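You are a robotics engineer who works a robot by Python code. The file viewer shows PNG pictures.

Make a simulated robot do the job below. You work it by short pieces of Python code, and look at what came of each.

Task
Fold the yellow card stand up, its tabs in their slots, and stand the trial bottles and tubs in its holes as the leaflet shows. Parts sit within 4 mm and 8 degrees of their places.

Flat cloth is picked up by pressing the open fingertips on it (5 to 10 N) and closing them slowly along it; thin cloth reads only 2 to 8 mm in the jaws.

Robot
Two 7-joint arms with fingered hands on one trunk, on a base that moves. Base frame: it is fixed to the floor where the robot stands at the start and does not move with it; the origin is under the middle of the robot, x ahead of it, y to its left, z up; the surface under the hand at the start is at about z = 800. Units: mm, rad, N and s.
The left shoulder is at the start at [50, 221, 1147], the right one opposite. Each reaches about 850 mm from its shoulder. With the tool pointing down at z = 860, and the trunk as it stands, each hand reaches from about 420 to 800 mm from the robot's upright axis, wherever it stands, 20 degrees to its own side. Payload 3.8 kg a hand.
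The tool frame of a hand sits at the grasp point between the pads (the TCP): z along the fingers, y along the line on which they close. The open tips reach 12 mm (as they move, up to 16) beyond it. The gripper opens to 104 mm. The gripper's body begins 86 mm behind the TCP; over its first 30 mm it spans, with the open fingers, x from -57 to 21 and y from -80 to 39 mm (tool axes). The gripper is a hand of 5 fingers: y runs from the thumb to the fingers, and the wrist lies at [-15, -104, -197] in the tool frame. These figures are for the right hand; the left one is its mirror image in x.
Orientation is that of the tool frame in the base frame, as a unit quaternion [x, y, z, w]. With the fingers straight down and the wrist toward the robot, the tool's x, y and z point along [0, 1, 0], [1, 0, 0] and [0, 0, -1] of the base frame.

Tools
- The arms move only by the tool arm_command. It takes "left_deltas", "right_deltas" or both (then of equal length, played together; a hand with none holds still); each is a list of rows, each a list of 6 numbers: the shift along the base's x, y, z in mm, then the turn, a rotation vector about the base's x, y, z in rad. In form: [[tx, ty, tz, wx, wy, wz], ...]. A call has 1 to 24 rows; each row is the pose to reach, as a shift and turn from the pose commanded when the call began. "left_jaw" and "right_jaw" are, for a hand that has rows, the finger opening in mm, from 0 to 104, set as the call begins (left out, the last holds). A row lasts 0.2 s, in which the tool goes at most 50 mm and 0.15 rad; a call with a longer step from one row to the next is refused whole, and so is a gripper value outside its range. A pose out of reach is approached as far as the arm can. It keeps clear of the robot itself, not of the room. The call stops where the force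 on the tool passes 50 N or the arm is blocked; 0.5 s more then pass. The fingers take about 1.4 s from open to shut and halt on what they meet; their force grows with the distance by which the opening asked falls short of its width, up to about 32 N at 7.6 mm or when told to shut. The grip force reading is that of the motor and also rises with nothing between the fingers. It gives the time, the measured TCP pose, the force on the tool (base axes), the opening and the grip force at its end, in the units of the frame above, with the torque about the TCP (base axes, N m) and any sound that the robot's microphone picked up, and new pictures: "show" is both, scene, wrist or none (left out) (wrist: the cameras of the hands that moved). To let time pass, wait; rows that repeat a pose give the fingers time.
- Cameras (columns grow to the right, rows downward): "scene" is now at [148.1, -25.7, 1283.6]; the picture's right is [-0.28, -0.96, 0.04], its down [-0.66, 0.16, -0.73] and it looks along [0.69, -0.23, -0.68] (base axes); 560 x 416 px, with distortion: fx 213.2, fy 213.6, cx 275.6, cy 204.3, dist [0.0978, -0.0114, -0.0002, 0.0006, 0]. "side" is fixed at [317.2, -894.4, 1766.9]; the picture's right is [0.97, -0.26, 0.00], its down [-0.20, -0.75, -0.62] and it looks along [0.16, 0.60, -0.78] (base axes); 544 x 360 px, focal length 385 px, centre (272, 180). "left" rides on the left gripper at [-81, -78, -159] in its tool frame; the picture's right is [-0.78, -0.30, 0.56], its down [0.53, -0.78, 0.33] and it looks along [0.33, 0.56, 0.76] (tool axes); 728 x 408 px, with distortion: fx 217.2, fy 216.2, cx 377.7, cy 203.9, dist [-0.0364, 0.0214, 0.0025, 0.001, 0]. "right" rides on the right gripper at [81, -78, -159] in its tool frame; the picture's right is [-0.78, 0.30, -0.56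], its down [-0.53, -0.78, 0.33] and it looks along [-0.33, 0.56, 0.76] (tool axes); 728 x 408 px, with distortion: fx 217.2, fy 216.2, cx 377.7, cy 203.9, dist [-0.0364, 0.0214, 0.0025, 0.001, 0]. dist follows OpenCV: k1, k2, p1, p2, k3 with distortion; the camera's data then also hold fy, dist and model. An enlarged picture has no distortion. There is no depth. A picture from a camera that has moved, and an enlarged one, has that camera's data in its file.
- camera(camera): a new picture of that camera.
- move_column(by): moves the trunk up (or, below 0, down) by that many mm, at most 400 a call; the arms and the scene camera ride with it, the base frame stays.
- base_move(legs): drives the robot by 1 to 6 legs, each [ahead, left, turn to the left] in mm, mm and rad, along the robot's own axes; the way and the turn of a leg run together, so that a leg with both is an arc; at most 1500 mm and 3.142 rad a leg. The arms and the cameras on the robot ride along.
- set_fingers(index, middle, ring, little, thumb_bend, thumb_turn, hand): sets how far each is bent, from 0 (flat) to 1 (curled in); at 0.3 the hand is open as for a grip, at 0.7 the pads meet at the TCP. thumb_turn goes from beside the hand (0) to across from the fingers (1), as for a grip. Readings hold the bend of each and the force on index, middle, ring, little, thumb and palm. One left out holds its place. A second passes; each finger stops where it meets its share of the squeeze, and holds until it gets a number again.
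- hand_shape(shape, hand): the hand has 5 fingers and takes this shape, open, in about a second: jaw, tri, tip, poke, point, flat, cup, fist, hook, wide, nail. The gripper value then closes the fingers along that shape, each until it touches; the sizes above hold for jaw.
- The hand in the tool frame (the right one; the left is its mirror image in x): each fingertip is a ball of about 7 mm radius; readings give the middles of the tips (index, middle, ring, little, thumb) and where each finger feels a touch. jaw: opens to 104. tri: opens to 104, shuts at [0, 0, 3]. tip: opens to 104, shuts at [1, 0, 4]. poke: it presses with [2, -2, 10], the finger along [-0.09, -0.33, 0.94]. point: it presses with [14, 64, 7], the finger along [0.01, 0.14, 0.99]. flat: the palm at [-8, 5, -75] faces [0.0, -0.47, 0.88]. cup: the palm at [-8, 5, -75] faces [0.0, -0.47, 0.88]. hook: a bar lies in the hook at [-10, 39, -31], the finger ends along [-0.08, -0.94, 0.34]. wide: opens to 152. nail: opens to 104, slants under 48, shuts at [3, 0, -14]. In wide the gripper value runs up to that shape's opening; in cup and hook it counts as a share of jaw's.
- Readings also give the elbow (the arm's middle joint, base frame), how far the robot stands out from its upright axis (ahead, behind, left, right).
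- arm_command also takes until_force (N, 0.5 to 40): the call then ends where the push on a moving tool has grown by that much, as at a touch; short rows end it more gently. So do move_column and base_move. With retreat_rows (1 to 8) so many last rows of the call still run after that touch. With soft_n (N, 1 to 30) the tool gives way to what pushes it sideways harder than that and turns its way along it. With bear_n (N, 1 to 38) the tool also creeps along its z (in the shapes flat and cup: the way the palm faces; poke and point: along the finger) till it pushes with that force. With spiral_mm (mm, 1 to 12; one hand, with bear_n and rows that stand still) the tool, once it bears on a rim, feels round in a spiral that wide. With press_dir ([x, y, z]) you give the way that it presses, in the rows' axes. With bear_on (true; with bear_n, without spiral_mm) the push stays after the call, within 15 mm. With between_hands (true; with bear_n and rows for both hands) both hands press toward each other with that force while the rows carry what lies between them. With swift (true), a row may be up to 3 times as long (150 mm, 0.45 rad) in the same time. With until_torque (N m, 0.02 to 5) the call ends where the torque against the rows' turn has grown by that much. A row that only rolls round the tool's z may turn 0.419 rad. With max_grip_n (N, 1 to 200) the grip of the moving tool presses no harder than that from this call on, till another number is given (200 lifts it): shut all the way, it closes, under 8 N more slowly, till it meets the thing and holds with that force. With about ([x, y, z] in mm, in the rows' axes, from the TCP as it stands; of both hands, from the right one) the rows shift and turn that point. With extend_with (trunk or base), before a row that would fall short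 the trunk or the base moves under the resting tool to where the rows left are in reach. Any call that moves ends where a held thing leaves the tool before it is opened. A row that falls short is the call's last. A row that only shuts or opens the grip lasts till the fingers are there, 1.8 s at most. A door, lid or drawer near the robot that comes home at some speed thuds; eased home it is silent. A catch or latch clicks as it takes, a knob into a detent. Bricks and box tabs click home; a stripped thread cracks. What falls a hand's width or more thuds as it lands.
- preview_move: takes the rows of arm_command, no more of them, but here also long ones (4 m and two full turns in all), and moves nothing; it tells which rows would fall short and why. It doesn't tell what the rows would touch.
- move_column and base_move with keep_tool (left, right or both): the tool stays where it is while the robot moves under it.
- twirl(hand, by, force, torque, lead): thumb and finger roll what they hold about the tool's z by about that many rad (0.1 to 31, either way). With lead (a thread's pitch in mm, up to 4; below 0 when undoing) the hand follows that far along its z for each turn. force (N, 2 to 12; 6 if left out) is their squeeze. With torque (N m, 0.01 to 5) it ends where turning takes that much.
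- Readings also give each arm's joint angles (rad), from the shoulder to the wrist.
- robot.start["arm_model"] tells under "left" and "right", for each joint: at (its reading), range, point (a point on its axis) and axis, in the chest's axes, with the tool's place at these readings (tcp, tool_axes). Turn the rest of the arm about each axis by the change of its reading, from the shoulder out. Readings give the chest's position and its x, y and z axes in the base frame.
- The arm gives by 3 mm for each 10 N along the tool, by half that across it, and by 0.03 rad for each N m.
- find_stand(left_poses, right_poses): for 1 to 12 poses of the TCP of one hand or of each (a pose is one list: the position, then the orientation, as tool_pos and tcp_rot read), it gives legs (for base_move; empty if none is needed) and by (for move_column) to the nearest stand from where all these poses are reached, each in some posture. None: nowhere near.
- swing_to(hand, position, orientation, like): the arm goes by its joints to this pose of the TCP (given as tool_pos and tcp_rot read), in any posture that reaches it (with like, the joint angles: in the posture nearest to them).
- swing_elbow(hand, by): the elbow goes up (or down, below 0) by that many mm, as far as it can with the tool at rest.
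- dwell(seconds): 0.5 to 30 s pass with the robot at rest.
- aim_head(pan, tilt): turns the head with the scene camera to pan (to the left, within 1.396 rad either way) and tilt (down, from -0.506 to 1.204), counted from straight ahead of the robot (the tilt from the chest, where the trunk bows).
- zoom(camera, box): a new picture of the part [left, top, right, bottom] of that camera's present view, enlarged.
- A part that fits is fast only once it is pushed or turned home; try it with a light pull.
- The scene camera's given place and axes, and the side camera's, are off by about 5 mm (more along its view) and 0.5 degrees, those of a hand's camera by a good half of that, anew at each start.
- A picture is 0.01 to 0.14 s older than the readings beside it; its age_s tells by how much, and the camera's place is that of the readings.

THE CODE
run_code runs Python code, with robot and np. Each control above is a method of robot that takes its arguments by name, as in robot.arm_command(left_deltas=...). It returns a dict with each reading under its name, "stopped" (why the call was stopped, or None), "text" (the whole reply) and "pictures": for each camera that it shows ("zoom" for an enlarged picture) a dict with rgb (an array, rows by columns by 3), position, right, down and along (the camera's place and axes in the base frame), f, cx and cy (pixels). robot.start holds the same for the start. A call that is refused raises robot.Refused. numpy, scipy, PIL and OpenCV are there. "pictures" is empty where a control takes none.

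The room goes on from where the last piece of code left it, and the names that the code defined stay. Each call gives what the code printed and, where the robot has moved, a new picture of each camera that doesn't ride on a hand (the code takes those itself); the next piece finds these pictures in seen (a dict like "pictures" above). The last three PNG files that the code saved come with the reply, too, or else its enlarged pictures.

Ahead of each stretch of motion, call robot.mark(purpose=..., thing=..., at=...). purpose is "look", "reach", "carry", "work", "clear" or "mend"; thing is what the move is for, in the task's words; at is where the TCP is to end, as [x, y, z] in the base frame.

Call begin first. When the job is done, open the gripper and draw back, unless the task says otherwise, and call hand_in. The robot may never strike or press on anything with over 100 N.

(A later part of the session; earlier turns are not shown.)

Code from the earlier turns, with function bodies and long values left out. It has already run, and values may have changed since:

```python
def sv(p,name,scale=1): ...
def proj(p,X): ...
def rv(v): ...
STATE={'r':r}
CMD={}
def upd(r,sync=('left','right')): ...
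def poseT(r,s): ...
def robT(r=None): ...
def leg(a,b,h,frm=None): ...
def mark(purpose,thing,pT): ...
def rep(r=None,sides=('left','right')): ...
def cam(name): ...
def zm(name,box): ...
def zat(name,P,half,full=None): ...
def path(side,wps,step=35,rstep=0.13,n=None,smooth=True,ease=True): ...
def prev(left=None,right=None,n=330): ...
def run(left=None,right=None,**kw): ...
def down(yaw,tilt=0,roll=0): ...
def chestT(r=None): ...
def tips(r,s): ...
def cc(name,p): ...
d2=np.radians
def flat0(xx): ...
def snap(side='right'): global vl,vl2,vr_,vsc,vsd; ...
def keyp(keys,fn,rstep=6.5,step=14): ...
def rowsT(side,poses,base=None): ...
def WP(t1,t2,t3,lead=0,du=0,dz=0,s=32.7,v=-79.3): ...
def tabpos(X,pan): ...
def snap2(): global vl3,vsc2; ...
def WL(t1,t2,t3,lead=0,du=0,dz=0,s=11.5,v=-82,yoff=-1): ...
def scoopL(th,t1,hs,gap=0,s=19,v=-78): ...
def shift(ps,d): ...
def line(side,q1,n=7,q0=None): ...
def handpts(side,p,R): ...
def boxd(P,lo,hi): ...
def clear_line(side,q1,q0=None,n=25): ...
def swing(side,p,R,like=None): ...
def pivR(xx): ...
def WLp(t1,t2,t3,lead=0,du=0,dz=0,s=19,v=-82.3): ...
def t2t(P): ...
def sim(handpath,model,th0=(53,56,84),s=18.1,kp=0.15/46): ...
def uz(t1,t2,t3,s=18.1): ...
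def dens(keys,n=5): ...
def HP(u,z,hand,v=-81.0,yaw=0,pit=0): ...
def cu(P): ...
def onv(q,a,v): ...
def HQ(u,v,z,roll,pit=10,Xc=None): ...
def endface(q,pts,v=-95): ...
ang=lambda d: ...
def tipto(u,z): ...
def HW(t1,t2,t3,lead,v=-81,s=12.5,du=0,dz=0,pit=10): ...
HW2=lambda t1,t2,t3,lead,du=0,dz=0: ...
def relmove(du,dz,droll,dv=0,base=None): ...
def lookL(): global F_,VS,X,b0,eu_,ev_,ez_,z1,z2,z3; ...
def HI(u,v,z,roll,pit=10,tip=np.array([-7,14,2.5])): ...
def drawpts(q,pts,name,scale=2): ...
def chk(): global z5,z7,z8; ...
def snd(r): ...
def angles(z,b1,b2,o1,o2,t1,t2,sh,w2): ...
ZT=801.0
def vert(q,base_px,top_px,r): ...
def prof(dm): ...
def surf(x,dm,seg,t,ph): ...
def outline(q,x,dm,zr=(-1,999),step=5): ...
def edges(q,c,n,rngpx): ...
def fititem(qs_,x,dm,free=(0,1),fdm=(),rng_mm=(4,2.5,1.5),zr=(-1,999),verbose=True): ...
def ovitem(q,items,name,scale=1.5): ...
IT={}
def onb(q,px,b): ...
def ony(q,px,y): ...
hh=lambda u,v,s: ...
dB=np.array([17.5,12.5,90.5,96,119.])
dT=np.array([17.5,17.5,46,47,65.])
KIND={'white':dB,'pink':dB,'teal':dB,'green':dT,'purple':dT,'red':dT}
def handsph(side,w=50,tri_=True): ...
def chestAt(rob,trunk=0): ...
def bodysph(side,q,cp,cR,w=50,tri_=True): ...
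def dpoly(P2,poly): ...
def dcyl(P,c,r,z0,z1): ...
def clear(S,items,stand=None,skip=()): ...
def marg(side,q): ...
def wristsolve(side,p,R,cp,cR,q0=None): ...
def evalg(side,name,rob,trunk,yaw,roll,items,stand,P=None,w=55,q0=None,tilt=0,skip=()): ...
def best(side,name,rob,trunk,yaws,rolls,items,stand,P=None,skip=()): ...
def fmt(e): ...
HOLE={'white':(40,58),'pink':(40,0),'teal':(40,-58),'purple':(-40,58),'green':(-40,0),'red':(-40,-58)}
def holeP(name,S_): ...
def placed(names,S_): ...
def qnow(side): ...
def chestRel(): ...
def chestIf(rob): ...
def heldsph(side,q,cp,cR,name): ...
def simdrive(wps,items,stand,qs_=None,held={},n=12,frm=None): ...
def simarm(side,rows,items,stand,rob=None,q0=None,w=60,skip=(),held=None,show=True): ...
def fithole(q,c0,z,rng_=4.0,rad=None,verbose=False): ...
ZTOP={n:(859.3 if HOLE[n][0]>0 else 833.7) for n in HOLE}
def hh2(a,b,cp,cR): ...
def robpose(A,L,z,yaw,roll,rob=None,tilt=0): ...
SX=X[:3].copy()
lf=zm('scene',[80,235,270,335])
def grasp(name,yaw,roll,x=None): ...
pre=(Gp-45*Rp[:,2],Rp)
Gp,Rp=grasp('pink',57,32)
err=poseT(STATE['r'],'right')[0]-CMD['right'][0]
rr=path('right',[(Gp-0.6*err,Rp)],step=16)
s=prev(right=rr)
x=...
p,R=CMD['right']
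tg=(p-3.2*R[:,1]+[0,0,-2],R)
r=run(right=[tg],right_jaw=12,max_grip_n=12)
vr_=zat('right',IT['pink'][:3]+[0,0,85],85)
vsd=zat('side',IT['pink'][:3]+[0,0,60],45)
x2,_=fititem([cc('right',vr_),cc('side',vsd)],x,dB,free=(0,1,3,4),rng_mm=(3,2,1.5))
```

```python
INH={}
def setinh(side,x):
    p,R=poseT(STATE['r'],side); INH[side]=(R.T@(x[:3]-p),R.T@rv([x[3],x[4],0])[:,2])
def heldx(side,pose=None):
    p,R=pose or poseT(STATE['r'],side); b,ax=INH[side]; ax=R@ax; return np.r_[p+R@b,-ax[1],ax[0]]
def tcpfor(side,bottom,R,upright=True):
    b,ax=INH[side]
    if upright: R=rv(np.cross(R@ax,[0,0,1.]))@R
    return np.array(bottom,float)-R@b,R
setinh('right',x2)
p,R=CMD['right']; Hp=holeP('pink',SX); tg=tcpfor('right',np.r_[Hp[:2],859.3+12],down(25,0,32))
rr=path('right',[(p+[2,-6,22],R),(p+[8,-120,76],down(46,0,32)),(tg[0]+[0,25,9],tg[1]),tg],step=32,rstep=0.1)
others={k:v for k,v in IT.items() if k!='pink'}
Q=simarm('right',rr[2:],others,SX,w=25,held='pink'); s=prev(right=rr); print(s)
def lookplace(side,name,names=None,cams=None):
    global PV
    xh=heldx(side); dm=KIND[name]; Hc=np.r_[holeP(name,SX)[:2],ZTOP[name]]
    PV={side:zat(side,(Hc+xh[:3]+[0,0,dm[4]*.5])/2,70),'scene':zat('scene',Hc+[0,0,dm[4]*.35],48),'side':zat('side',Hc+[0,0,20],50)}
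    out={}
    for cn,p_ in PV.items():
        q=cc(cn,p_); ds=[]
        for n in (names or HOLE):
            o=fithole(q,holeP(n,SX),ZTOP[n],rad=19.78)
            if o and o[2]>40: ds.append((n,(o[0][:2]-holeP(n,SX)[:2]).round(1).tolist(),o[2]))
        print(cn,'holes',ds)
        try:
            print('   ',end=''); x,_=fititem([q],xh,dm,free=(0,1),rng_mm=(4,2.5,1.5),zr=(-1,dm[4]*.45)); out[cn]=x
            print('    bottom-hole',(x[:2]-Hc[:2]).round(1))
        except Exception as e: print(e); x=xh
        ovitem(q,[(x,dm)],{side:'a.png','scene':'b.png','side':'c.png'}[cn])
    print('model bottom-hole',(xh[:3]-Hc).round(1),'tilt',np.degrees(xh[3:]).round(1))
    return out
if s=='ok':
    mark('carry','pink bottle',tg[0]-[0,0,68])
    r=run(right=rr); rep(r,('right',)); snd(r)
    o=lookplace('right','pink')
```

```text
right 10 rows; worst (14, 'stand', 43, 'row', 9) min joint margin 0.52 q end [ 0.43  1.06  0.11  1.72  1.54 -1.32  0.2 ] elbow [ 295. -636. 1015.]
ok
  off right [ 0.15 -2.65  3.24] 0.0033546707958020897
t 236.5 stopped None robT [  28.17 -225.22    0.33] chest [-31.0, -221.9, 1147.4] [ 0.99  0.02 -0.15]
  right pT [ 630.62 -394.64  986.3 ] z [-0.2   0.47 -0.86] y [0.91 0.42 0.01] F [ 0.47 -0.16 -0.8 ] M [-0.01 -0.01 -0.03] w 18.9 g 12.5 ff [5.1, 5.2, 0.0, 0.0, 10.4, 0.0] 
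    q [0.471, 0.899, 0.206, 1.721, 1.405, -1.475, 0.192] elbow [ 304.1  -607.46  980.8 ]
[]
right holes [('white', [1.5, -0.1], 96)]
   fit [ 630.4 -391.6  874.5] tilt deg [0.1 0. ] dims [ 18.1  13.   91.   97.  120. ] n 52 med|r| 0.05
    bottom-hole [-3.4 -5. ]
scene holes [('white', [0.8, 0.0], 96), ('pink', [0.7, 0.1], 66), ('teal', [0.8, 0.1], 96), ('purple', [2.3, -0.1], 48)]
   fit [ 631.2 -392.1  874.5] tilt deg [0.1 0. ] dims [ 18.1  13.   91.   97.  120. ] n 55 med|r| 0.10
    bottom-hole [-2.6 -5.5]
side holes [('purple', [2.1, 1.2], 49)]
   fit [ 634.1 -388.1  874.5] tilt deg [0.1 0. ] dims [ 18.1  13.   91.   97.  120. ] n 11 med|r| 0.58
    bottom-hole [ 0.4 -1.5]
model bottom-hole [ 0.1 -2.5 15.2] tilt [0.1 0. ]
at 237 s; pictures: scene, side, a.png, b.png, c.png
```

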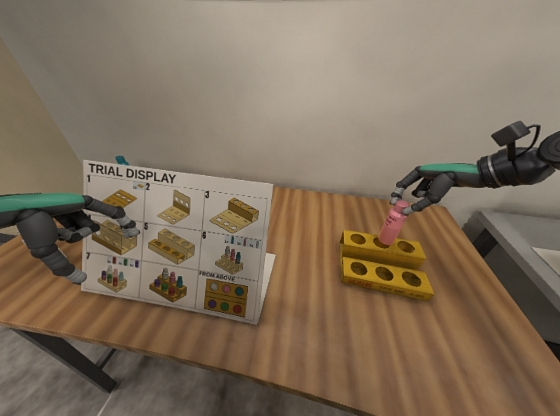

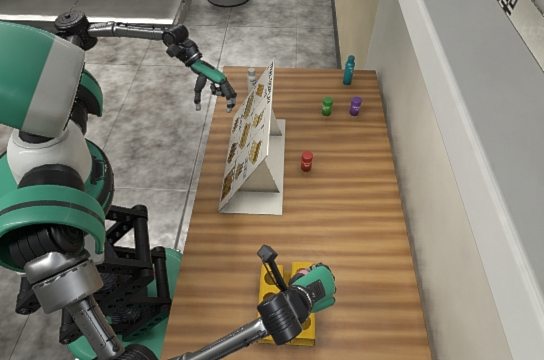

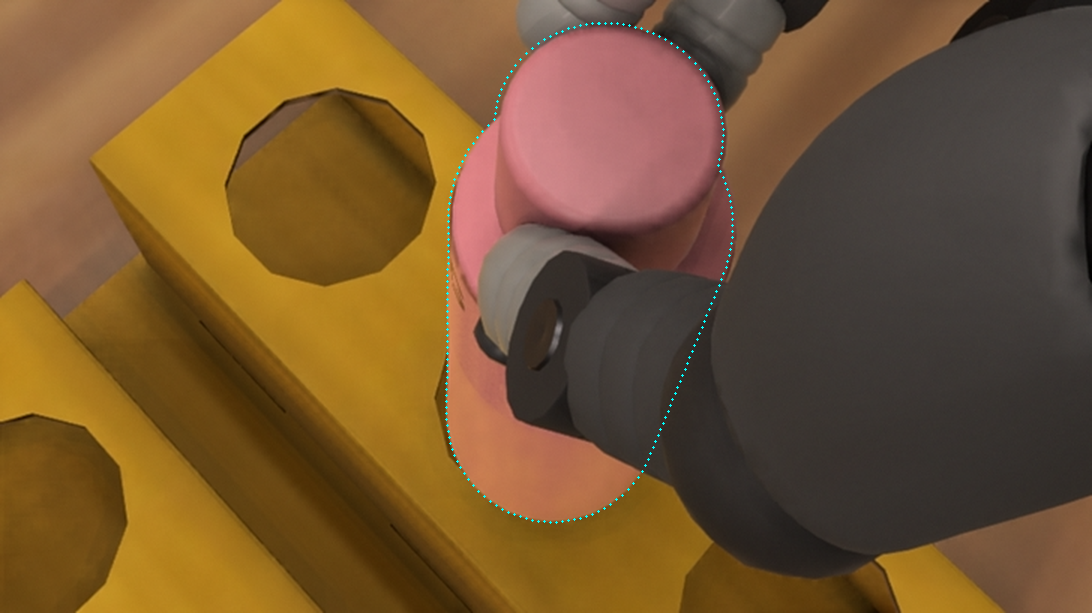

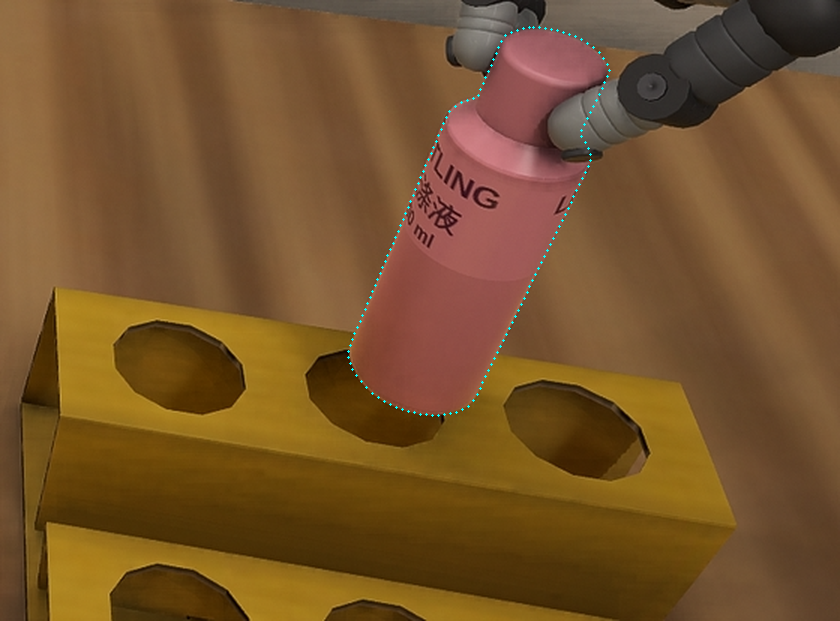

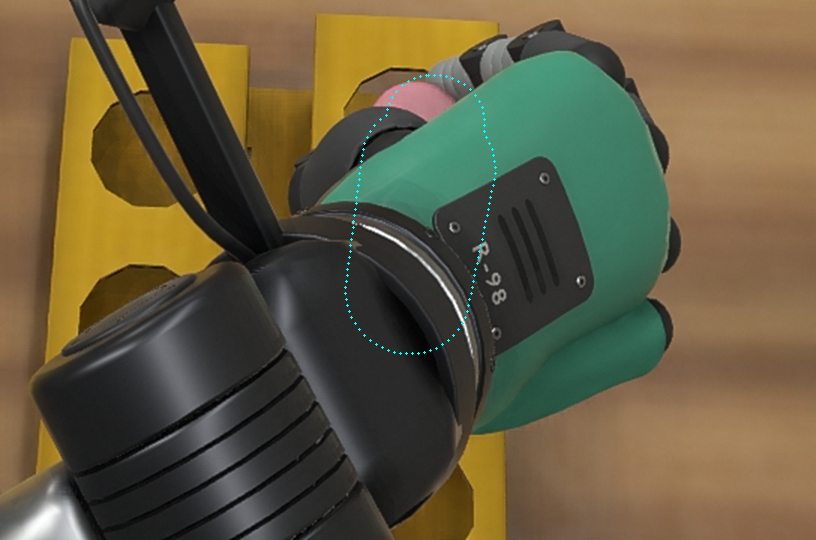

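```python
xj,_=fititem([cc('right',PV['right']),cc('scene',PV['scene'])],o['right'],dB,free=(0,1,2,3,4),rng_mm=(2,1.5)); setinh('right',xj)
hole=holeP('pink',SX)[:2]+[1.1,0]
d=np.r_[hole-xj[:2],0]; print(d)
p,R=CMD['right']; tg=(p+d*0.9+[0,0,-(xj[2]-859.3-5)],R)
r=run(right=path('right',[tg],n=2)); print('F',r['right_contact_force'])
o=lookplace('right','pink',names=('white','pink','teal'))
```

```text
fit [ 630.4 -391.6  874.8] tilt deg [0.3 0.1] dims [ 18.1  13.   91.   97.  120. ] n 257 med|r| 0.11
[4.45 4.99 0.  ]
F [-0.4, 0.2, -1.0]
right holes [('white', [2.5, 2.3], 96), ('pink', [2.2, 2.3], 45)]
   fit [ 635.3 -384.7  864.6] tilt deg [0.  0.2] dims [ 18.1  13.   91.   97.  120. ] n 56 med|r| 0.08
    bottom-hole [1.5 1.9]
scene holes [('white', [0.7, 0.0], 96), ('pink', [0.6, 0.0], 56), ('teal', [0.7, 0.1], 96)]
   fit [ 633.9 -387.5  864.6] tilt deg [0.  0.2] dims [ 18.1  13.   91.   97.  120. ] n 54 med|r| 0.16
    bottom-hole [ 0.1 -0.8]
side holes []
   fit [ 636.3 -385.8  864.6] tilt deg [0.  0.2] dims [ 18.1  13.   91.   97.  120. ] n 7 med|r| 0.43
    bottom-hole [2.6 0.9]
model bottom-hole [ 0.8 -0.1  5.3] tilt [0.  0.2]
at 237 s; pictures: scene, side, a.png, b.png, c.png
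```

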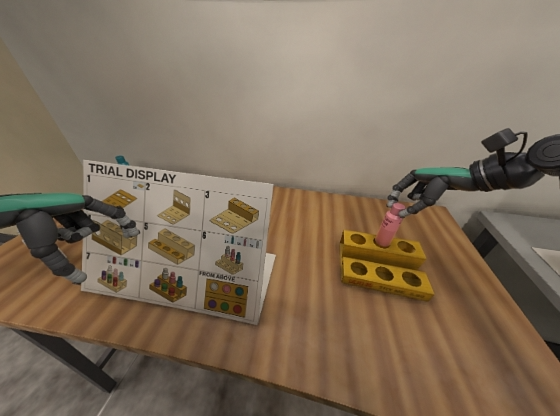

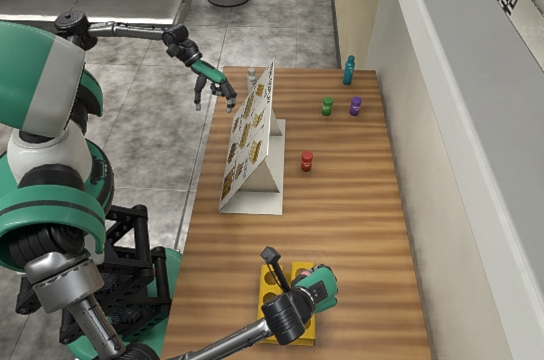

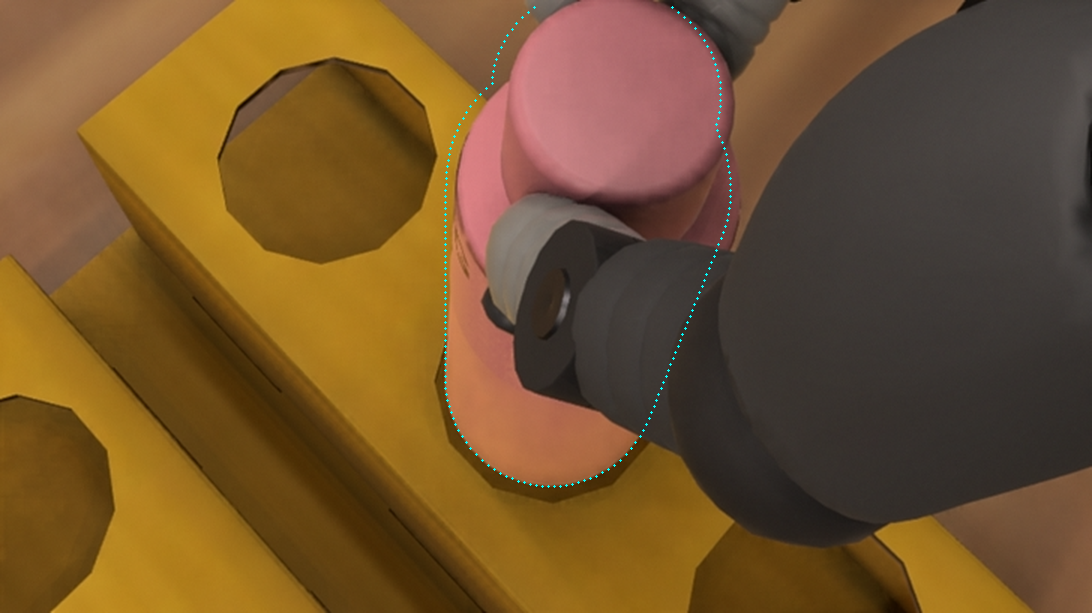

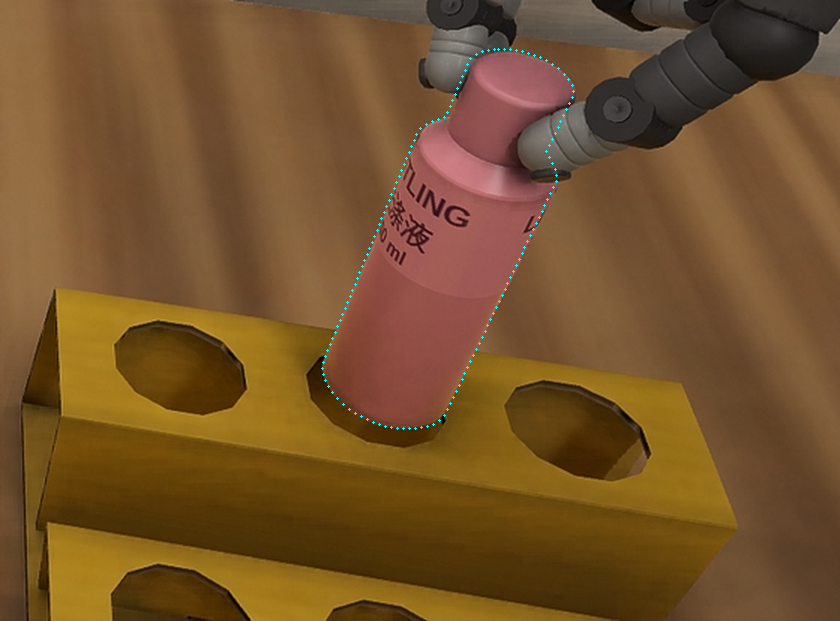

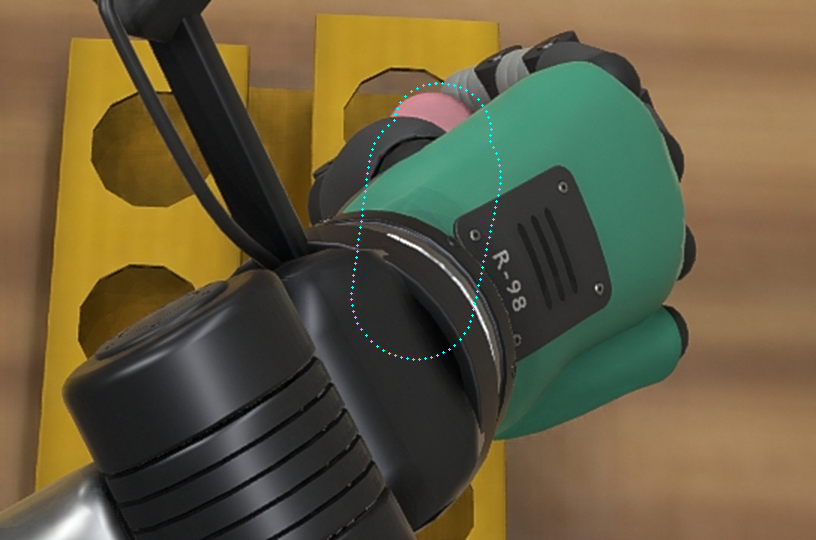

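```python
p,R=CMD['right']; d=np.array([0.6,0.6,0])
rr=[(p+d*min(1,k/4)+[0,0,-k],R) for k in (4,9,20,32,44,54,59,62,65)]
s=prev(right=rr); print(s)
if s=='ok':
    r=run(right=rr,until_force=3); rep(r,('right',)); snd(r); xh=heldx('right'); print('bottom z',xh[2])
    Hc=np.r_[holeP('pink',SX)[:2],880]; vsc=zat('scene',Hc,48); vr_=zat('right',Hc,80)
    x,_=fititem([cc('scene',vsc),cc('right',vr_)],xh,dB,free=(0,1,2,3,4),rng_mm=(4,2,1.5),zr=(65,130))
    ovitem(cc('scene',vsc),[(x,dB)],'a.png'); ovitem(cc('right',vr_),[(x,dB)],'b.png')
```

```text
ok
STOPPED stopped in row 9 (right hand): the force on the tool changed by as much as was asked; the commanded pose now lies on the row's line, as far along as the tool got
t 240.7 stopped stopped in row 9 (right hand): the force on the tool changed by as much as was asked; the commanded pose now lies on the row's line, as far along as the tool got robT [  28.17 -225.22    0.33] chest [-31.0, -221.4, 1147.4] [ 0.99  0.02 -0.15]
  right pT [ 636.12 -386.65  916.2 ] z [-0.21  0.47 -0.86] y [0.91 0.42 0.01] F [ 0.07  0.76 -1.5 ] M [-0.01 -0.04  0.04] w 19.4 g 12.1 ff [5.3, 6.0, 0.1, 0.0, 11.1, 0.0] 
    q [0.372, 0.826, 0.182, 1.674, 1.349, -1.361, 0.086] elbow [ 287.73 -598.16  959.7 ]
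[]
bottom z 804.6895889721809
fit [ 632.3 -387.1  806.1] tilt deg [-0.3  2.3] dims [ 18.1  13.   91.   97.  120. ] n 116 med|r| 0.21
at 241 s; pictures: scene, side, a.png, b.png
```

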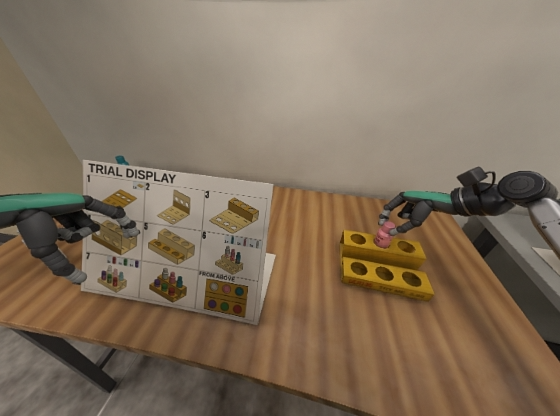

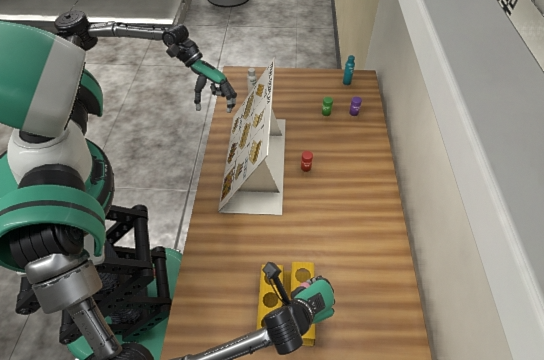

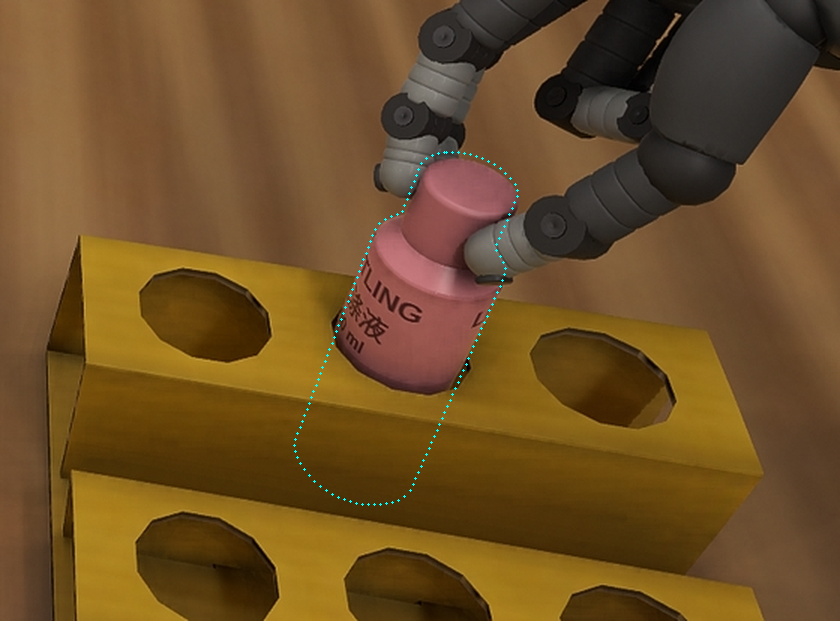

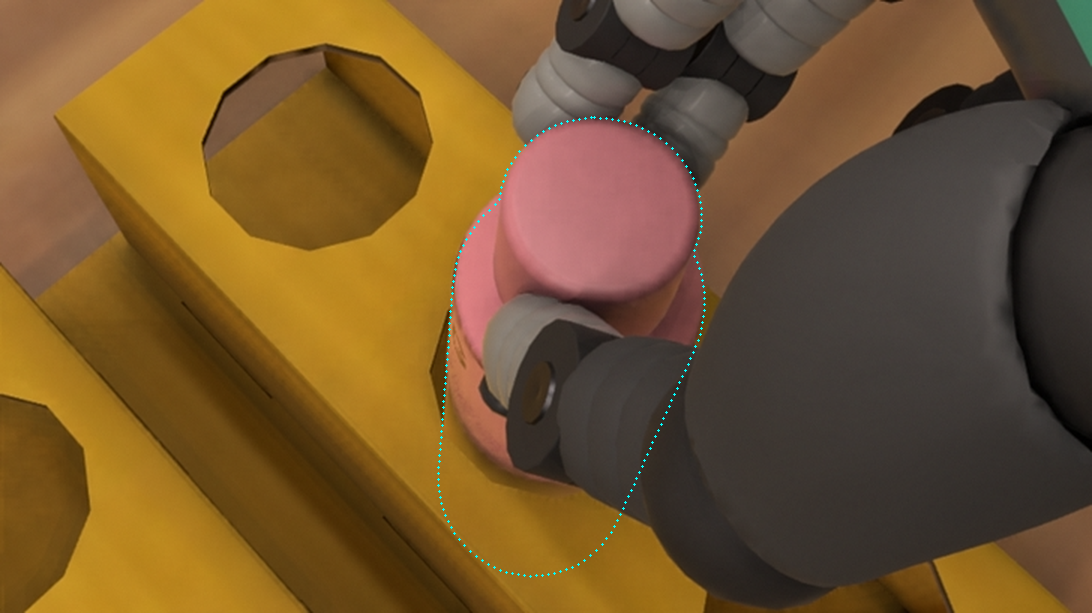

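```python
TRr=(430,-215,1005,20,22); TR=robpose(*TRr)
p,R=CMD['right']; mark('clear','pink bottle',TR[0])
r=run(right=[(p+[0,0,-1.5],R)]*2,right_jaw=50); print(r['right_width'],r['right_finger forces'],poseT(r,'right')[0]); snd(r)
if r['right_width']>40:
    IT['pink']=np.r_[holeP('pink',SX),0,0]
    rr=path('right',[(p-32*R[:,2]+[0,0,6],R),TR],step=38); simarm('right',rr[1:],IT,SX,w=50); s=prev(right=rr); print(s)
    if s=='ok':
        r=run(right=rr); rep(r,('right',)); snd(r)
        Hc=np.r_[holeP('pink',SX)[:2],870]; vsd=zat('side',Hc,50); vr_=zat('right',Hc,80); sv(vsd,'a.png',1.5); sv(vr_,'b.png',1.5)
for rob in ((60,500,-25),(40,470,-25),(20,480,-28),(40,420,-15)):
    rb=(rob[0],rob[1],d2(rob[2])); print(rob)
    print('   L teal ',fmt(best('left','teal',rb,0,(-45,-30,-15,0),(0,-15),IT,None)))
    print('   R white',fmt(best('right','white',rb,0,(0,20,40,60),(0,15),IT,None)))
```

```text
49.2 [0.1, 0.0, 0.0, 0.0, 0.1, 0.1] [ 635.85 -388.74  914.4 ]
[]
right 8 rows; worst (29, 'pink', 4, 'row', 0) min joint margin 0.30 q end [ 0.4   1.06  0.07  2.21  1.46 -1.41  0.43] elbow [ 292. -637. 1012.]
ok
t 244.7 stopped None robT [  28.17 -225.22    0.33] chest [-31.2, -221.3, 1147.4] [ 0.99  0.02 -0.15]
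  right pT [ 504.1  -292.96 1003.4 ] z [-0.23  0.29 -0.93] y [0.78 0.63 0.  ] F [ 0.22 -0.03 -0.2 ] M [-0.06 -0.03  0.01] w 49.3 g 0.0 ff [0.0, 0.0, 0.0, 0.0, 0.1, 0.1] 
    q [0.414, 0.913, 0.12, 2.217, 1.381, -1.539, 0.407] elbow [ 295.55 -613.5   980.7 ]
[]
(60, 500, -25)
   L teal  yaw -45 roll 0 c 73 wall9 m 1.00 d 556 el [ 466.  790. 1092.]
   R white yaw 60 roll 0 c 73 leaflet17 m 0.56 d 399 el [ 212.   80. 1063.]
(40, 470, -25)
   L teal  yaw -45 roll 0 c 73 wall9 m 0.95 d 574 el [ 449.  755. 1095.]
   R white yaw 60 roll 0 c 73 leaflet17 m 0.67 d 424 el [ 216.   77. 1063.]
(20, 480, -28)
   L teal  yaw -45 roll 0 c 73 wall9 m 0.86 d 585 el [ 444.  743. 1097.]
   R white yaw 40 roll 15 c 52 leaflet16 m 0.66 d 451 el [ 178.   92. 1043.]
(40, 420, -15)
   L teal  yaw -30 roll 0 c 76 wall6 m 0.84 d 588 el [ 420.  713. 1093.]
   R white yaw 60 roll 0 c 73 leaflet17 m 0.58 d 403 el [ 270.   47. 1056.]
at 245 s; pictures: scene, side, a.png, b.png
```

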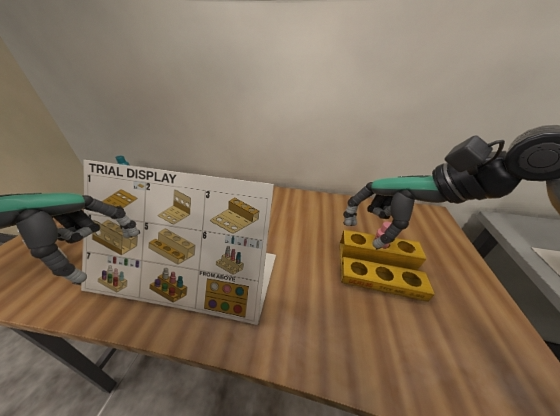

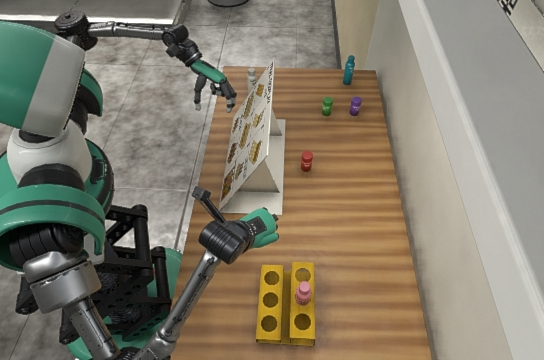

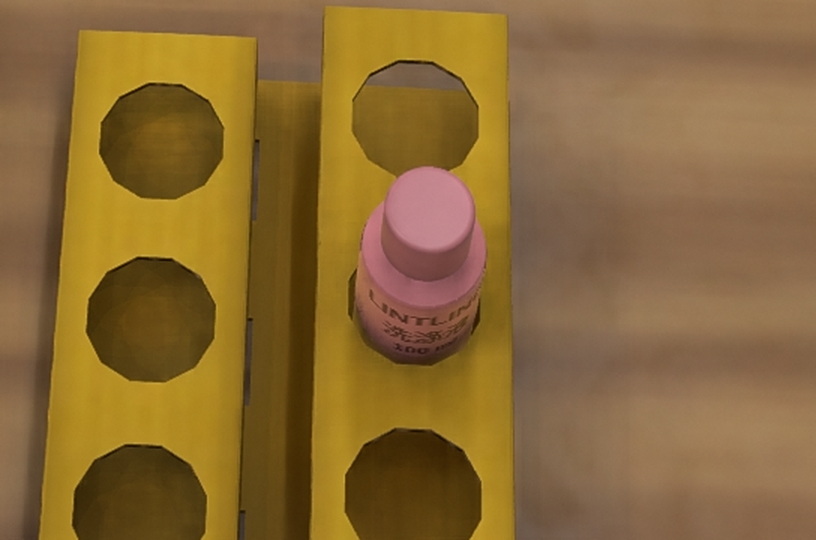

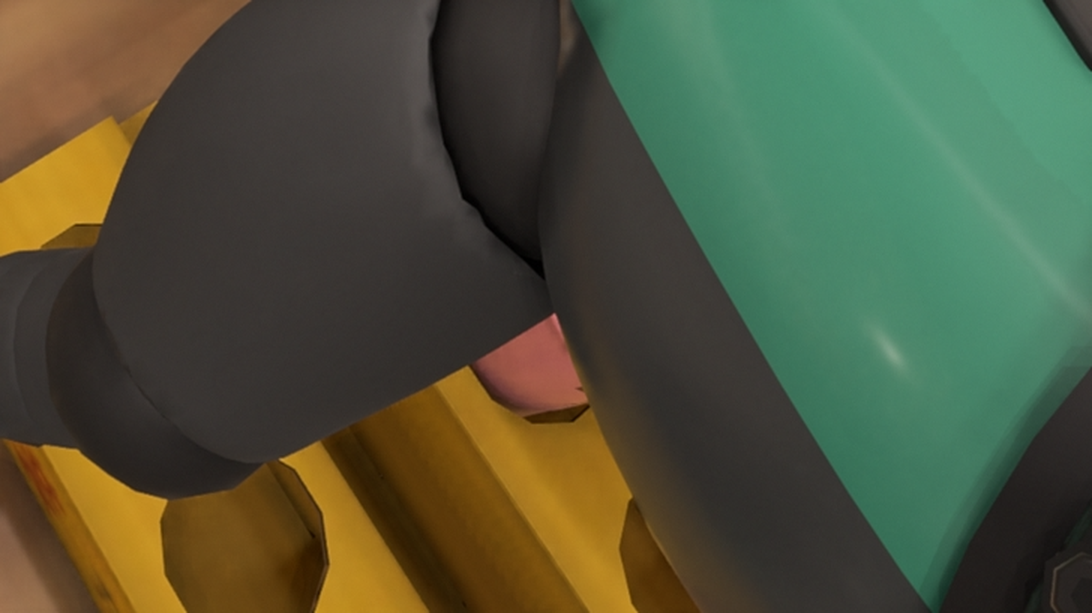

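```python
L1=(35,470,d2(-25))
for wp in ([(-75,-40,d2(5)),L1],[(-85,-60,d2(8)),(-70,250,d2(-10)),L1],[(-100,0,d2(0)),L1]):
    print(wp,simdrive(wp,IT,SX,n=20))
```

```text
[(-75, -40, np.float64(0.08726646259971647)), (35, 470, np.float64(-0.4363323129985824))] {'left': (52, 'leaflet', 5, array([-61.51, 181.34,  -0.13])), 'right': (89, 'leaflet', 5, array([-72.29,  98.74,  -0.05])), 'bar': 79, 'base': 34}
[(-85, -60, np.float64(0.13962634015954636)), (-70, 250, np.float64(-0.17453292519943295)), (35, 470, np.float64(-0.4363323129985824))] {'left': (71, 'white', 4, array([-43.12, 322.35,  -0.26])), 'right': (94, 'leaflet', 5, array([-90.58,  71.  ,   0.01])), 'bar': 79, 'base': 34}
[(-100, 0, np.float64(0.0)), (35, 470, np.float64(-0.4363323129985824))] {'left': (51, 'leaflet', 5, array([-68.33, 204.81,  -0.18])), 'right': (101, 'leaflet', 5, array([ 35.  , 470.  ,  -0.44])), 'bar': 79, 'base': 34}
at 245 s; pictures: none, as the robot has not moved
```

```python
def legs(wps):
    cur=robT(); out=[]
    for w in wps: out.append(leg(*w,frm=cur)); cur=np.array(w,float)
    return out
L1=(30,465,d2(-25)); wp=[(-85,-60,d2(8)),(-70,250,d2(-10)),L1]
mark('reach','white and teal bottles',np.r_[IT['teal'][:2],ZT+110])
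r=upd(robot.base_move(legs=legs(wp))); rep(r); snd(r)
def finditem(name,cams,rng_mm=(8,4,2),save=None,half=None,zr=(-1,999)):
    out={}
    for cn in cams:
        dm=KIND[name]; c=IT[name][:3]+[0,0,dm[4]/2]; full=cam(cn); q=cc(cn,full); dist=(c-np.array(q['position']))@np.array(q['along'])
        uv=proj(q,c); H,W=full['rgb'].shape[:2]
        if dist<30 or not(10<uv[0]<W-10 and 10<uv[1]<H-10): print(cn,'not in view'); continue
        p_=zat(cn,c,half or max(W/12+1,q['f']*95/dist),full); q=cc(cn,p_)
        try:
            print(name,cn,end=' '); x,_=fititem([q],IT[name],dm,rng_mm=rng_mm,zr=zr); out[cn]=(x,q)
            if save and cn in save: ovitem(q,[(x,dm)],save[cn])
        except Exception as e: print(e)
    return out
fw=finditem('white',('scene','right','left'),save={'scene':'a.png'}); ft=finditem('teal',('scene','left'),save={'scene':'b.png','left':'c.png'})
fg=finditem('green',('scene',)); fp=finditem('purple',('scene',))
```

```text
t 250.2 stopped None robT [ 19.09 460.33  -0.41] chest [168.7, 424.7, 1146.9] [ 0.74 -0.66 -0.15]
  left pT [ 501.89  489.87 1006.8 ] z [-0.3  -0.31 -0.9 ] y [ 0.73 -0.69 -0.  ] F [ 0.66 -0.73  0.9 ] M [-0.01 -0.   -0.01] w 76.5 g 0.1 ff [0.0, 0.0, 0.1, 0.0, 0.0, 0.0] 
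    q [0.592, 1.566, -0.325, 2.187, 1.841, -0.937, 0.37] elbow [ 299.2   901.06 1146.3 ]
  right pT [ 322.89   84.51 1004.  ] z [ 0.03  0.37 -0.93] y [ 1.   -0.07  0.  ] F [ 0.98  0.21 -0.6 ] M [-0.03  0.   -0.02] w 49.3 g 0.1 ff [0.0, 0.1, 0.0, 0.1, 0.0, 0.0] 
    q [0.414, 0.913, 0.122, 2.213, 1.382, -1.539, 0.403] elbow [-48.82  -7.35 980.4 ]
[]
white scene fit [443.  442.9 801. ] tilt deg [0. 0.] dims [ 18.1  13.   91.   97.  120. ] n 129 med|r| 0.18
white right fit [443.7 442.5 801. ] tilt deg [0. 0.] dims [ 18.1  13.   91.   97.  120. ] n 186 med|r| 0.19
white left fit [444.1 441.3 801. ] tilt deg [0. 0.] dims [ 18.1  13.   91.   97.  120. ] n 118 med|r| 0.19
teal scene fit [813.9 541.6 801. ] tilt deg [0. 0.] dims [ 18.1  13.   91.   97.  120. ] n 64 med|r| 0.22
teal left fit [816.3 539.7 801. ] tilt deg [0. 0.] dims [ 18.1  13.   91.   97.  120. ] n 38 med|r| 0.15
green scene fit [724.8 353.9 801. ] tilt deg [0. 0.] dims [18.1 17.8 46.  47.  65. ] n 68 med|r| 0.29
purple scene fit [827.2 359.6 801. ] tilt deg [0. 0.] dims [18.1 17.8 46.  47.  65. ] n 54 med|r| 0.17
at 250 s; pictures: scene, side, a.png, b.png, c.png
```

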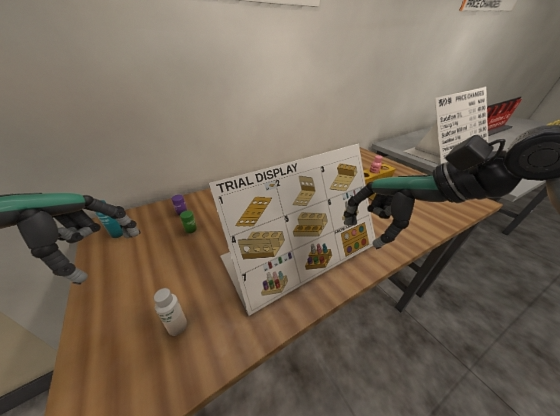

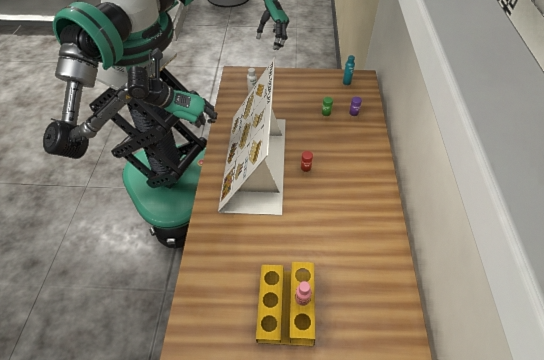

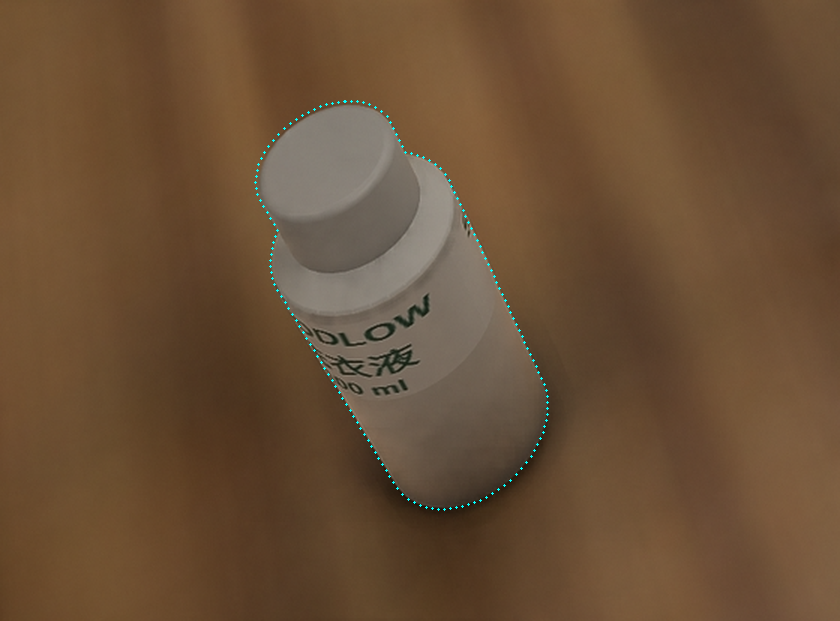

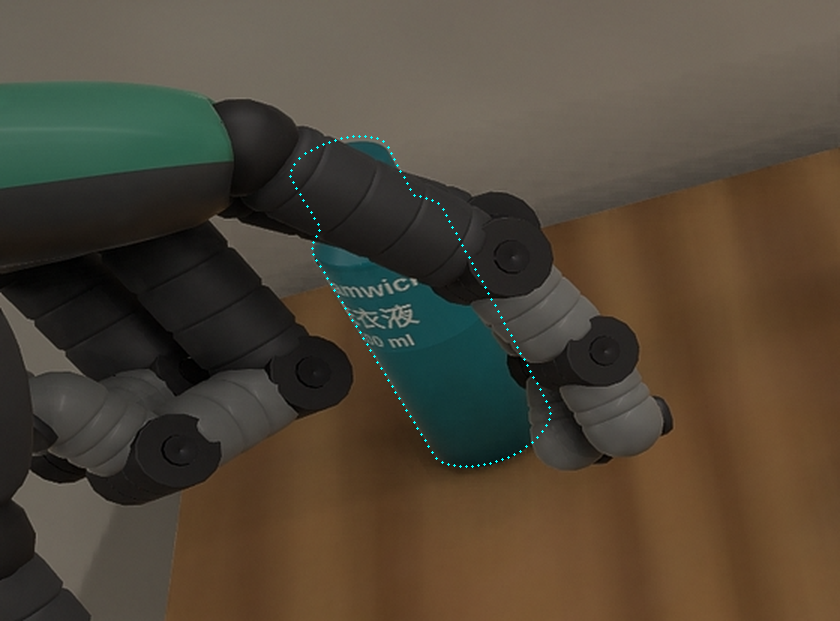

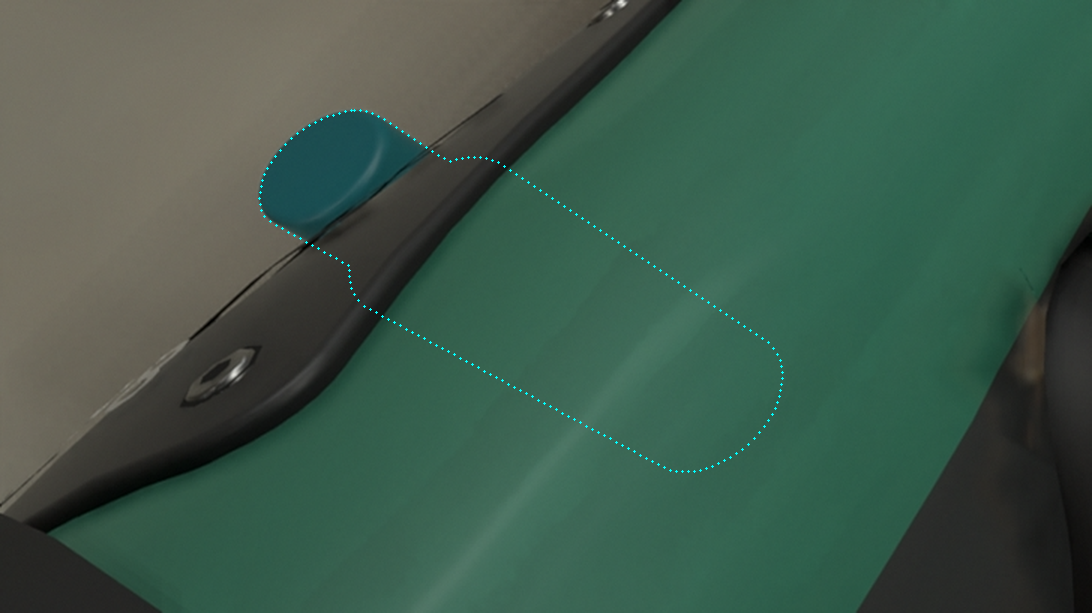

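```python
IT['white']=np.r_[443.6,442.3,ZT,0,0]; IT['teal']=np.r_[815.5,541,ZT,0,0]; IT['green'][:2]=[725.3,354.2]; IT['purple'][:2]=[828.3,360.3]
rb=robT()
for yaw,roll in ((-40,-5),(-30,-10),(-20,-10),(-30,-18)):
    e=evalg('left','teal',rb,0,yaw,roll,IT,None,q0=qnow('left'))
    if e: e['yaw'],e['roll']=yaw,roll
    print('L teal',fmt(e))
for yaw,roll in ((40,5),(50,10),(60,10),(50,18)):
    e=evalg('right','white',rb,0,yaw,roll,IT,None,q0=qnow('right'))
    if e: e['yaw'],e['roll']=yaw,roll
    print('R white',fmt(e))
for Sp in ((-30,-390,0),(0,-390,0)):
    for side,nm,have,yaws,rolls in (('left','teal',['pink'],(-40,-20,0),(-10,)),('right','white',['pink','teal'],(0,20,40),(10,))):
        for yaw in yaws:
            for dz in (0,70):
                e=evalg(side,nm,Sp,0,yaw,rolls[0],placed(have,SX),SX,holeP(nm,SX)+[0,0,110+dz],q0=qnow(side),skip=('stand',),w=48)
                if e: e['yaw'],e['roll']=yaw,rolls[0]
                print(Sp,side,nm,dz,fmt(e))
```

```text
L teal yaw -40 roll -5 c 71 wall14 m 0.66 d 604 el [ 434.  694. 1074.]
L teal yaw -30 roll -10 c 72 wall14 m 0.74 d 597 el [ 430.  705. 1065.]
L teal yaw -20 roll -10 c 71 wall6 m 0.89 d 582 el [ 423.  718. 1054.]
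L teal yaw -30 roll -18 c 67 wall14 m 0.55 d 611 el [ 435.  692. 1077.]
R white yaw 40 roll 5 c 71 leaflet16 m 0.57 d 424 el [187. 121. 976.]
R white yaw 50 roll 10 c 59 leaflet17 m 0.55 d 449 el [190. 124. 978.]
R white yaw 60 roll 10 c 43 leaflet38 m 0.52 d 467 el [198. 130. 985.]
R white yaw 50 roll 18 c 38 leaflet38 m 0.54 d 466 el [189. 128. 975.]
(-30, -390, 0) left teal 0 yaw -40 roll -10 c 20 pink21 m 0.46 d 591 el [ 303. -175. 1064.]
(-30, -390, 0) left teal 70 yaw -40 roll -10 c 58 pink20 m 0.46 d 590 el [ 311. -175. 1098.]
(-30, -390, 0) left teal 0 yaw -20 roll -10 c 27 pink11 m 0.51 d 567 el [ 298. -160. 1050.]
(-30, -390, 0) left teal 70 yaw -20 roll -10 c 64 pink20 m 0.51 d 566 el [ 308. -161. 1084.]
(-30, -390, 0) left teal 0 yaw 0 roll -10 c 20 pink9 m 0.49 d 558 el [ 298. -168. 1048.]
(-30, -390, 0) left teal 70 yaw 0 roll -10 c 62 pink4 m 0.49 d 557 el [ 308. -169. 1084.]
(-30, -390, 0) right white 0 yaw 0 roll 10 c 20 pink9 m 0.43 d 561 el [ 292. -595. 1035.]
(-30, -390, 0) right white 70 yaw 0 roll 10 c 62 pink4 m 0.43 d 560 el [ 305. -595. 1072.]
(-30, -390, 0) right white 0 yaw 20 roll 10 c 27 pink11 m 0.45 d 570 el [ 294. -604. 1039.]
(-30, -390, 0) right white 70 yaw 20 roll 10 c 64 pink20 m 0.45 d 569 el [ 306. -604. 1075.]
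(-30, -390, 0) right white 0 yaw 40 roll 10 c 19 pink21 m 0.41 d 593 el [ 300. -591. 1058.]
(-30, -390, 0) right white 70 yaw 40 roll 10 c 58 pink20 m 0.41 d 592 el [ 309. -592. 1092.]
(0, -390, 0) left teal 0 yaw -40 roll -10 c 20 pink21 m 0.56 d 562 el [ 326. -146. 1044.]
(0, -390, 0) left teal 70 yaw -40 roll -10 c 58 pink20 m 0.55 d 562 el [ 336. -148. 1078.]
(0, -390, 0) left teal 0 yaw -20 roll -10 c 27 pink11 m 0.59 d 539 el [ 321. -139. 1035.]
(0, -390, 0) left teal 70 yaw -20 roll -10 c 64 pink20 m 0.58 d 538 el [ 333. -140. 1071.]
(0, -390, 0) left teal 0 yaw 0 roll -10 c 20 pink9 m 0.56 d 531 el [ 322. -149. 1035.]
(0, -390, 0) left teal 70 yaw 0 roll -10 c 62 pink4 m 0.55 d 530 el [ 335. -150. 1073.]
(0, -390, 0) right white 0 yaw 0 roll 10 c 20 pink9 m 0.49 d 534 el [ 315. -612. 1018.]
(0, -390, 0) right white 70 yaw 0 roll 10 c 62 pink4 m 0.49 d 533 el [ 331. -613. 1058.]
(0, -390, 0) right white 0 yaw 20 roll 10 c 27 pink11 m 0.52 d 542 el [ 316. -624. 1021.]
(0, -390, 0) right white 70 yaw 20 roll 10 c 64 pink20 m 0.52 d 541 el [ 331. -624. 1058.]
(0, -390, 0) right white 0 yaw 40 roll 10 c 19 pink21 m 0.50 d 565 el [ 322. -618. 1034.]
(0, -390, 0) right white 70 yaw 40 roll 10 c 58 pink20 m 0.50 d 564 el [ 334. -617. 1069.]
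at 250 s; pictures: none, as the robot has not moved
```

```python
GR={'left':('teal',-25,-8),'right':('white',42,8)}
def gpose(side): return grasp(*GR[side])
(gl,Rl),(gr,Rr)=gpose('left'),gpose('right')
wl=[(gl+[-70,0,70],Rl),(gl-36*Rl[:,2],Rl)]; wr=[(gr+[-55,-70,75],down(32,0,10)),(gr-36*Rr[:,2],Rr)]
N=max(len(path('left',wl,step=38)),len(path('right',wr,step=38)))
rl=path('left',wl,step=38,n=N); rr=path('right',wr,step=38,n=N)
Q=simarm('left',rl,IT,SX,w=60); QR=simarm('right',rr,IT,SX,w=56); cp,cR=chestT(); print([hh2(a,b,cp,cR) for a,b in zip(Q,QR)])
s=prev(left=rl,right=rr); print(s)
def centre(side,save=None,zr=(-1,999)):
    name,yaw,roll=GR[side]; dm=KIND[name]; r=STATE['r']
    p_=zat(side,IT[name][:3]+[0,0,dm[4]*.65],85); q=cc(side,p_); print(side,name,end=' ')
    x,_=fititem([q],IT[name],dm,rng_mm=(4,2.5,1.5),zr=zr); IT[name]=x
    if save: ovitem(q,[(x,dm)],save)
    T=(tips(r,side)[[0,1,4]]-x[:3])@rv([0,0,d2(yaw)]); c=(T[0]+T[1]+2*T[2])/4
    print('   tips centre (y,x,z)',c.round(1),'track',(poseT(r,side)[0]-CMD[side][0]).round(1),'w',r[side+'_width'])
    return rv([0,0,d2(yaw)])@c
if s=='ok':
    r=run(left=rl,right=rr,left_jaw=54,right_jaw=54); rep(r); snd(r)
    cl_=centre('left','a.png'); cr_=centre('right','b.png')
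```

```text
left 11 rows; worst (26, 'teal', 0, 'row', 10) min joint margin 0.42 q end [ 1.33  0.72 -0.68  0.88  1.1  -1.19 -0.05] elbow [ 430.  717. 1076.]
right 11 rows; worst (25, 'white', 0, 'row', 10) min joint margin 0.16 q end [ 1.24  0.21 -1.1   1.8   1.12 -1.34  0.28] elbow [ 205.  100. 1019.]
[375, 361, 349, 320, 295, 274, 258, 246, 229, 207, 186]
ok
t 252.9 stopped None robT [ 18.89 459.95  -0.41] chest [168.5, 421.3, 1147.7] [ 0.74 -0.66 -0.15]
  left pT [817.46 543.83 951.4 ] z [-0.06 -0.13 -0.99] y [ 0.91 -0.42 -0.  ] F [-0.41  0.29 -0.6 ] M [0.   0.   0.02] w 53.3 g 0.0 ff [0.1, 0.0, 0.0, 0.1, 0.1, 0.1] 
    q [1.316, 0.71, -0.628, 0.887, 1.07, -1.215, -0.052] elbow [ 430.12  713.01 1074.7 ]
  right pT [449.17 435.94 950.  ] z [-0.1   0.1  -0.99] y [ 0.74  0.68 -0.  ] F [-0.48 -0.15  0.6 ] M [-0.01  0.01  0.01] w 52.6 g 0.0 ff [0.0, 0.1, 0.0, 0.0, 0.1, 0.0] 
    q [1.11, 0.129, -0.979, 1.792, 1.012, -1.454, 0.211] elbow [201.36 121.99 986.9 ]
[]
left teal fit [815.1 538.1 801. ] tilt deg [0. 0.] dims [ 18.1  13.   91.   97.  120. ] n 109 med|r| 0.18
   tips centre (y,x,z) [ -0.8   6.1 146.7] track [ 0.1 -2.3  2.1] w 53.3
right white fit [443.  443.3 801. ] tilt deg [0. 0.] dims [ 18.1  13.   91.   97.  120. ] n 115 med|r| 0.17
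   tips centre (y,x,z) [ -1.   -8.9 145.5] track [ 2.3 -2.   0.7] w 52.6
at 253 s; pictures: scene, side, a.png, b.png
```

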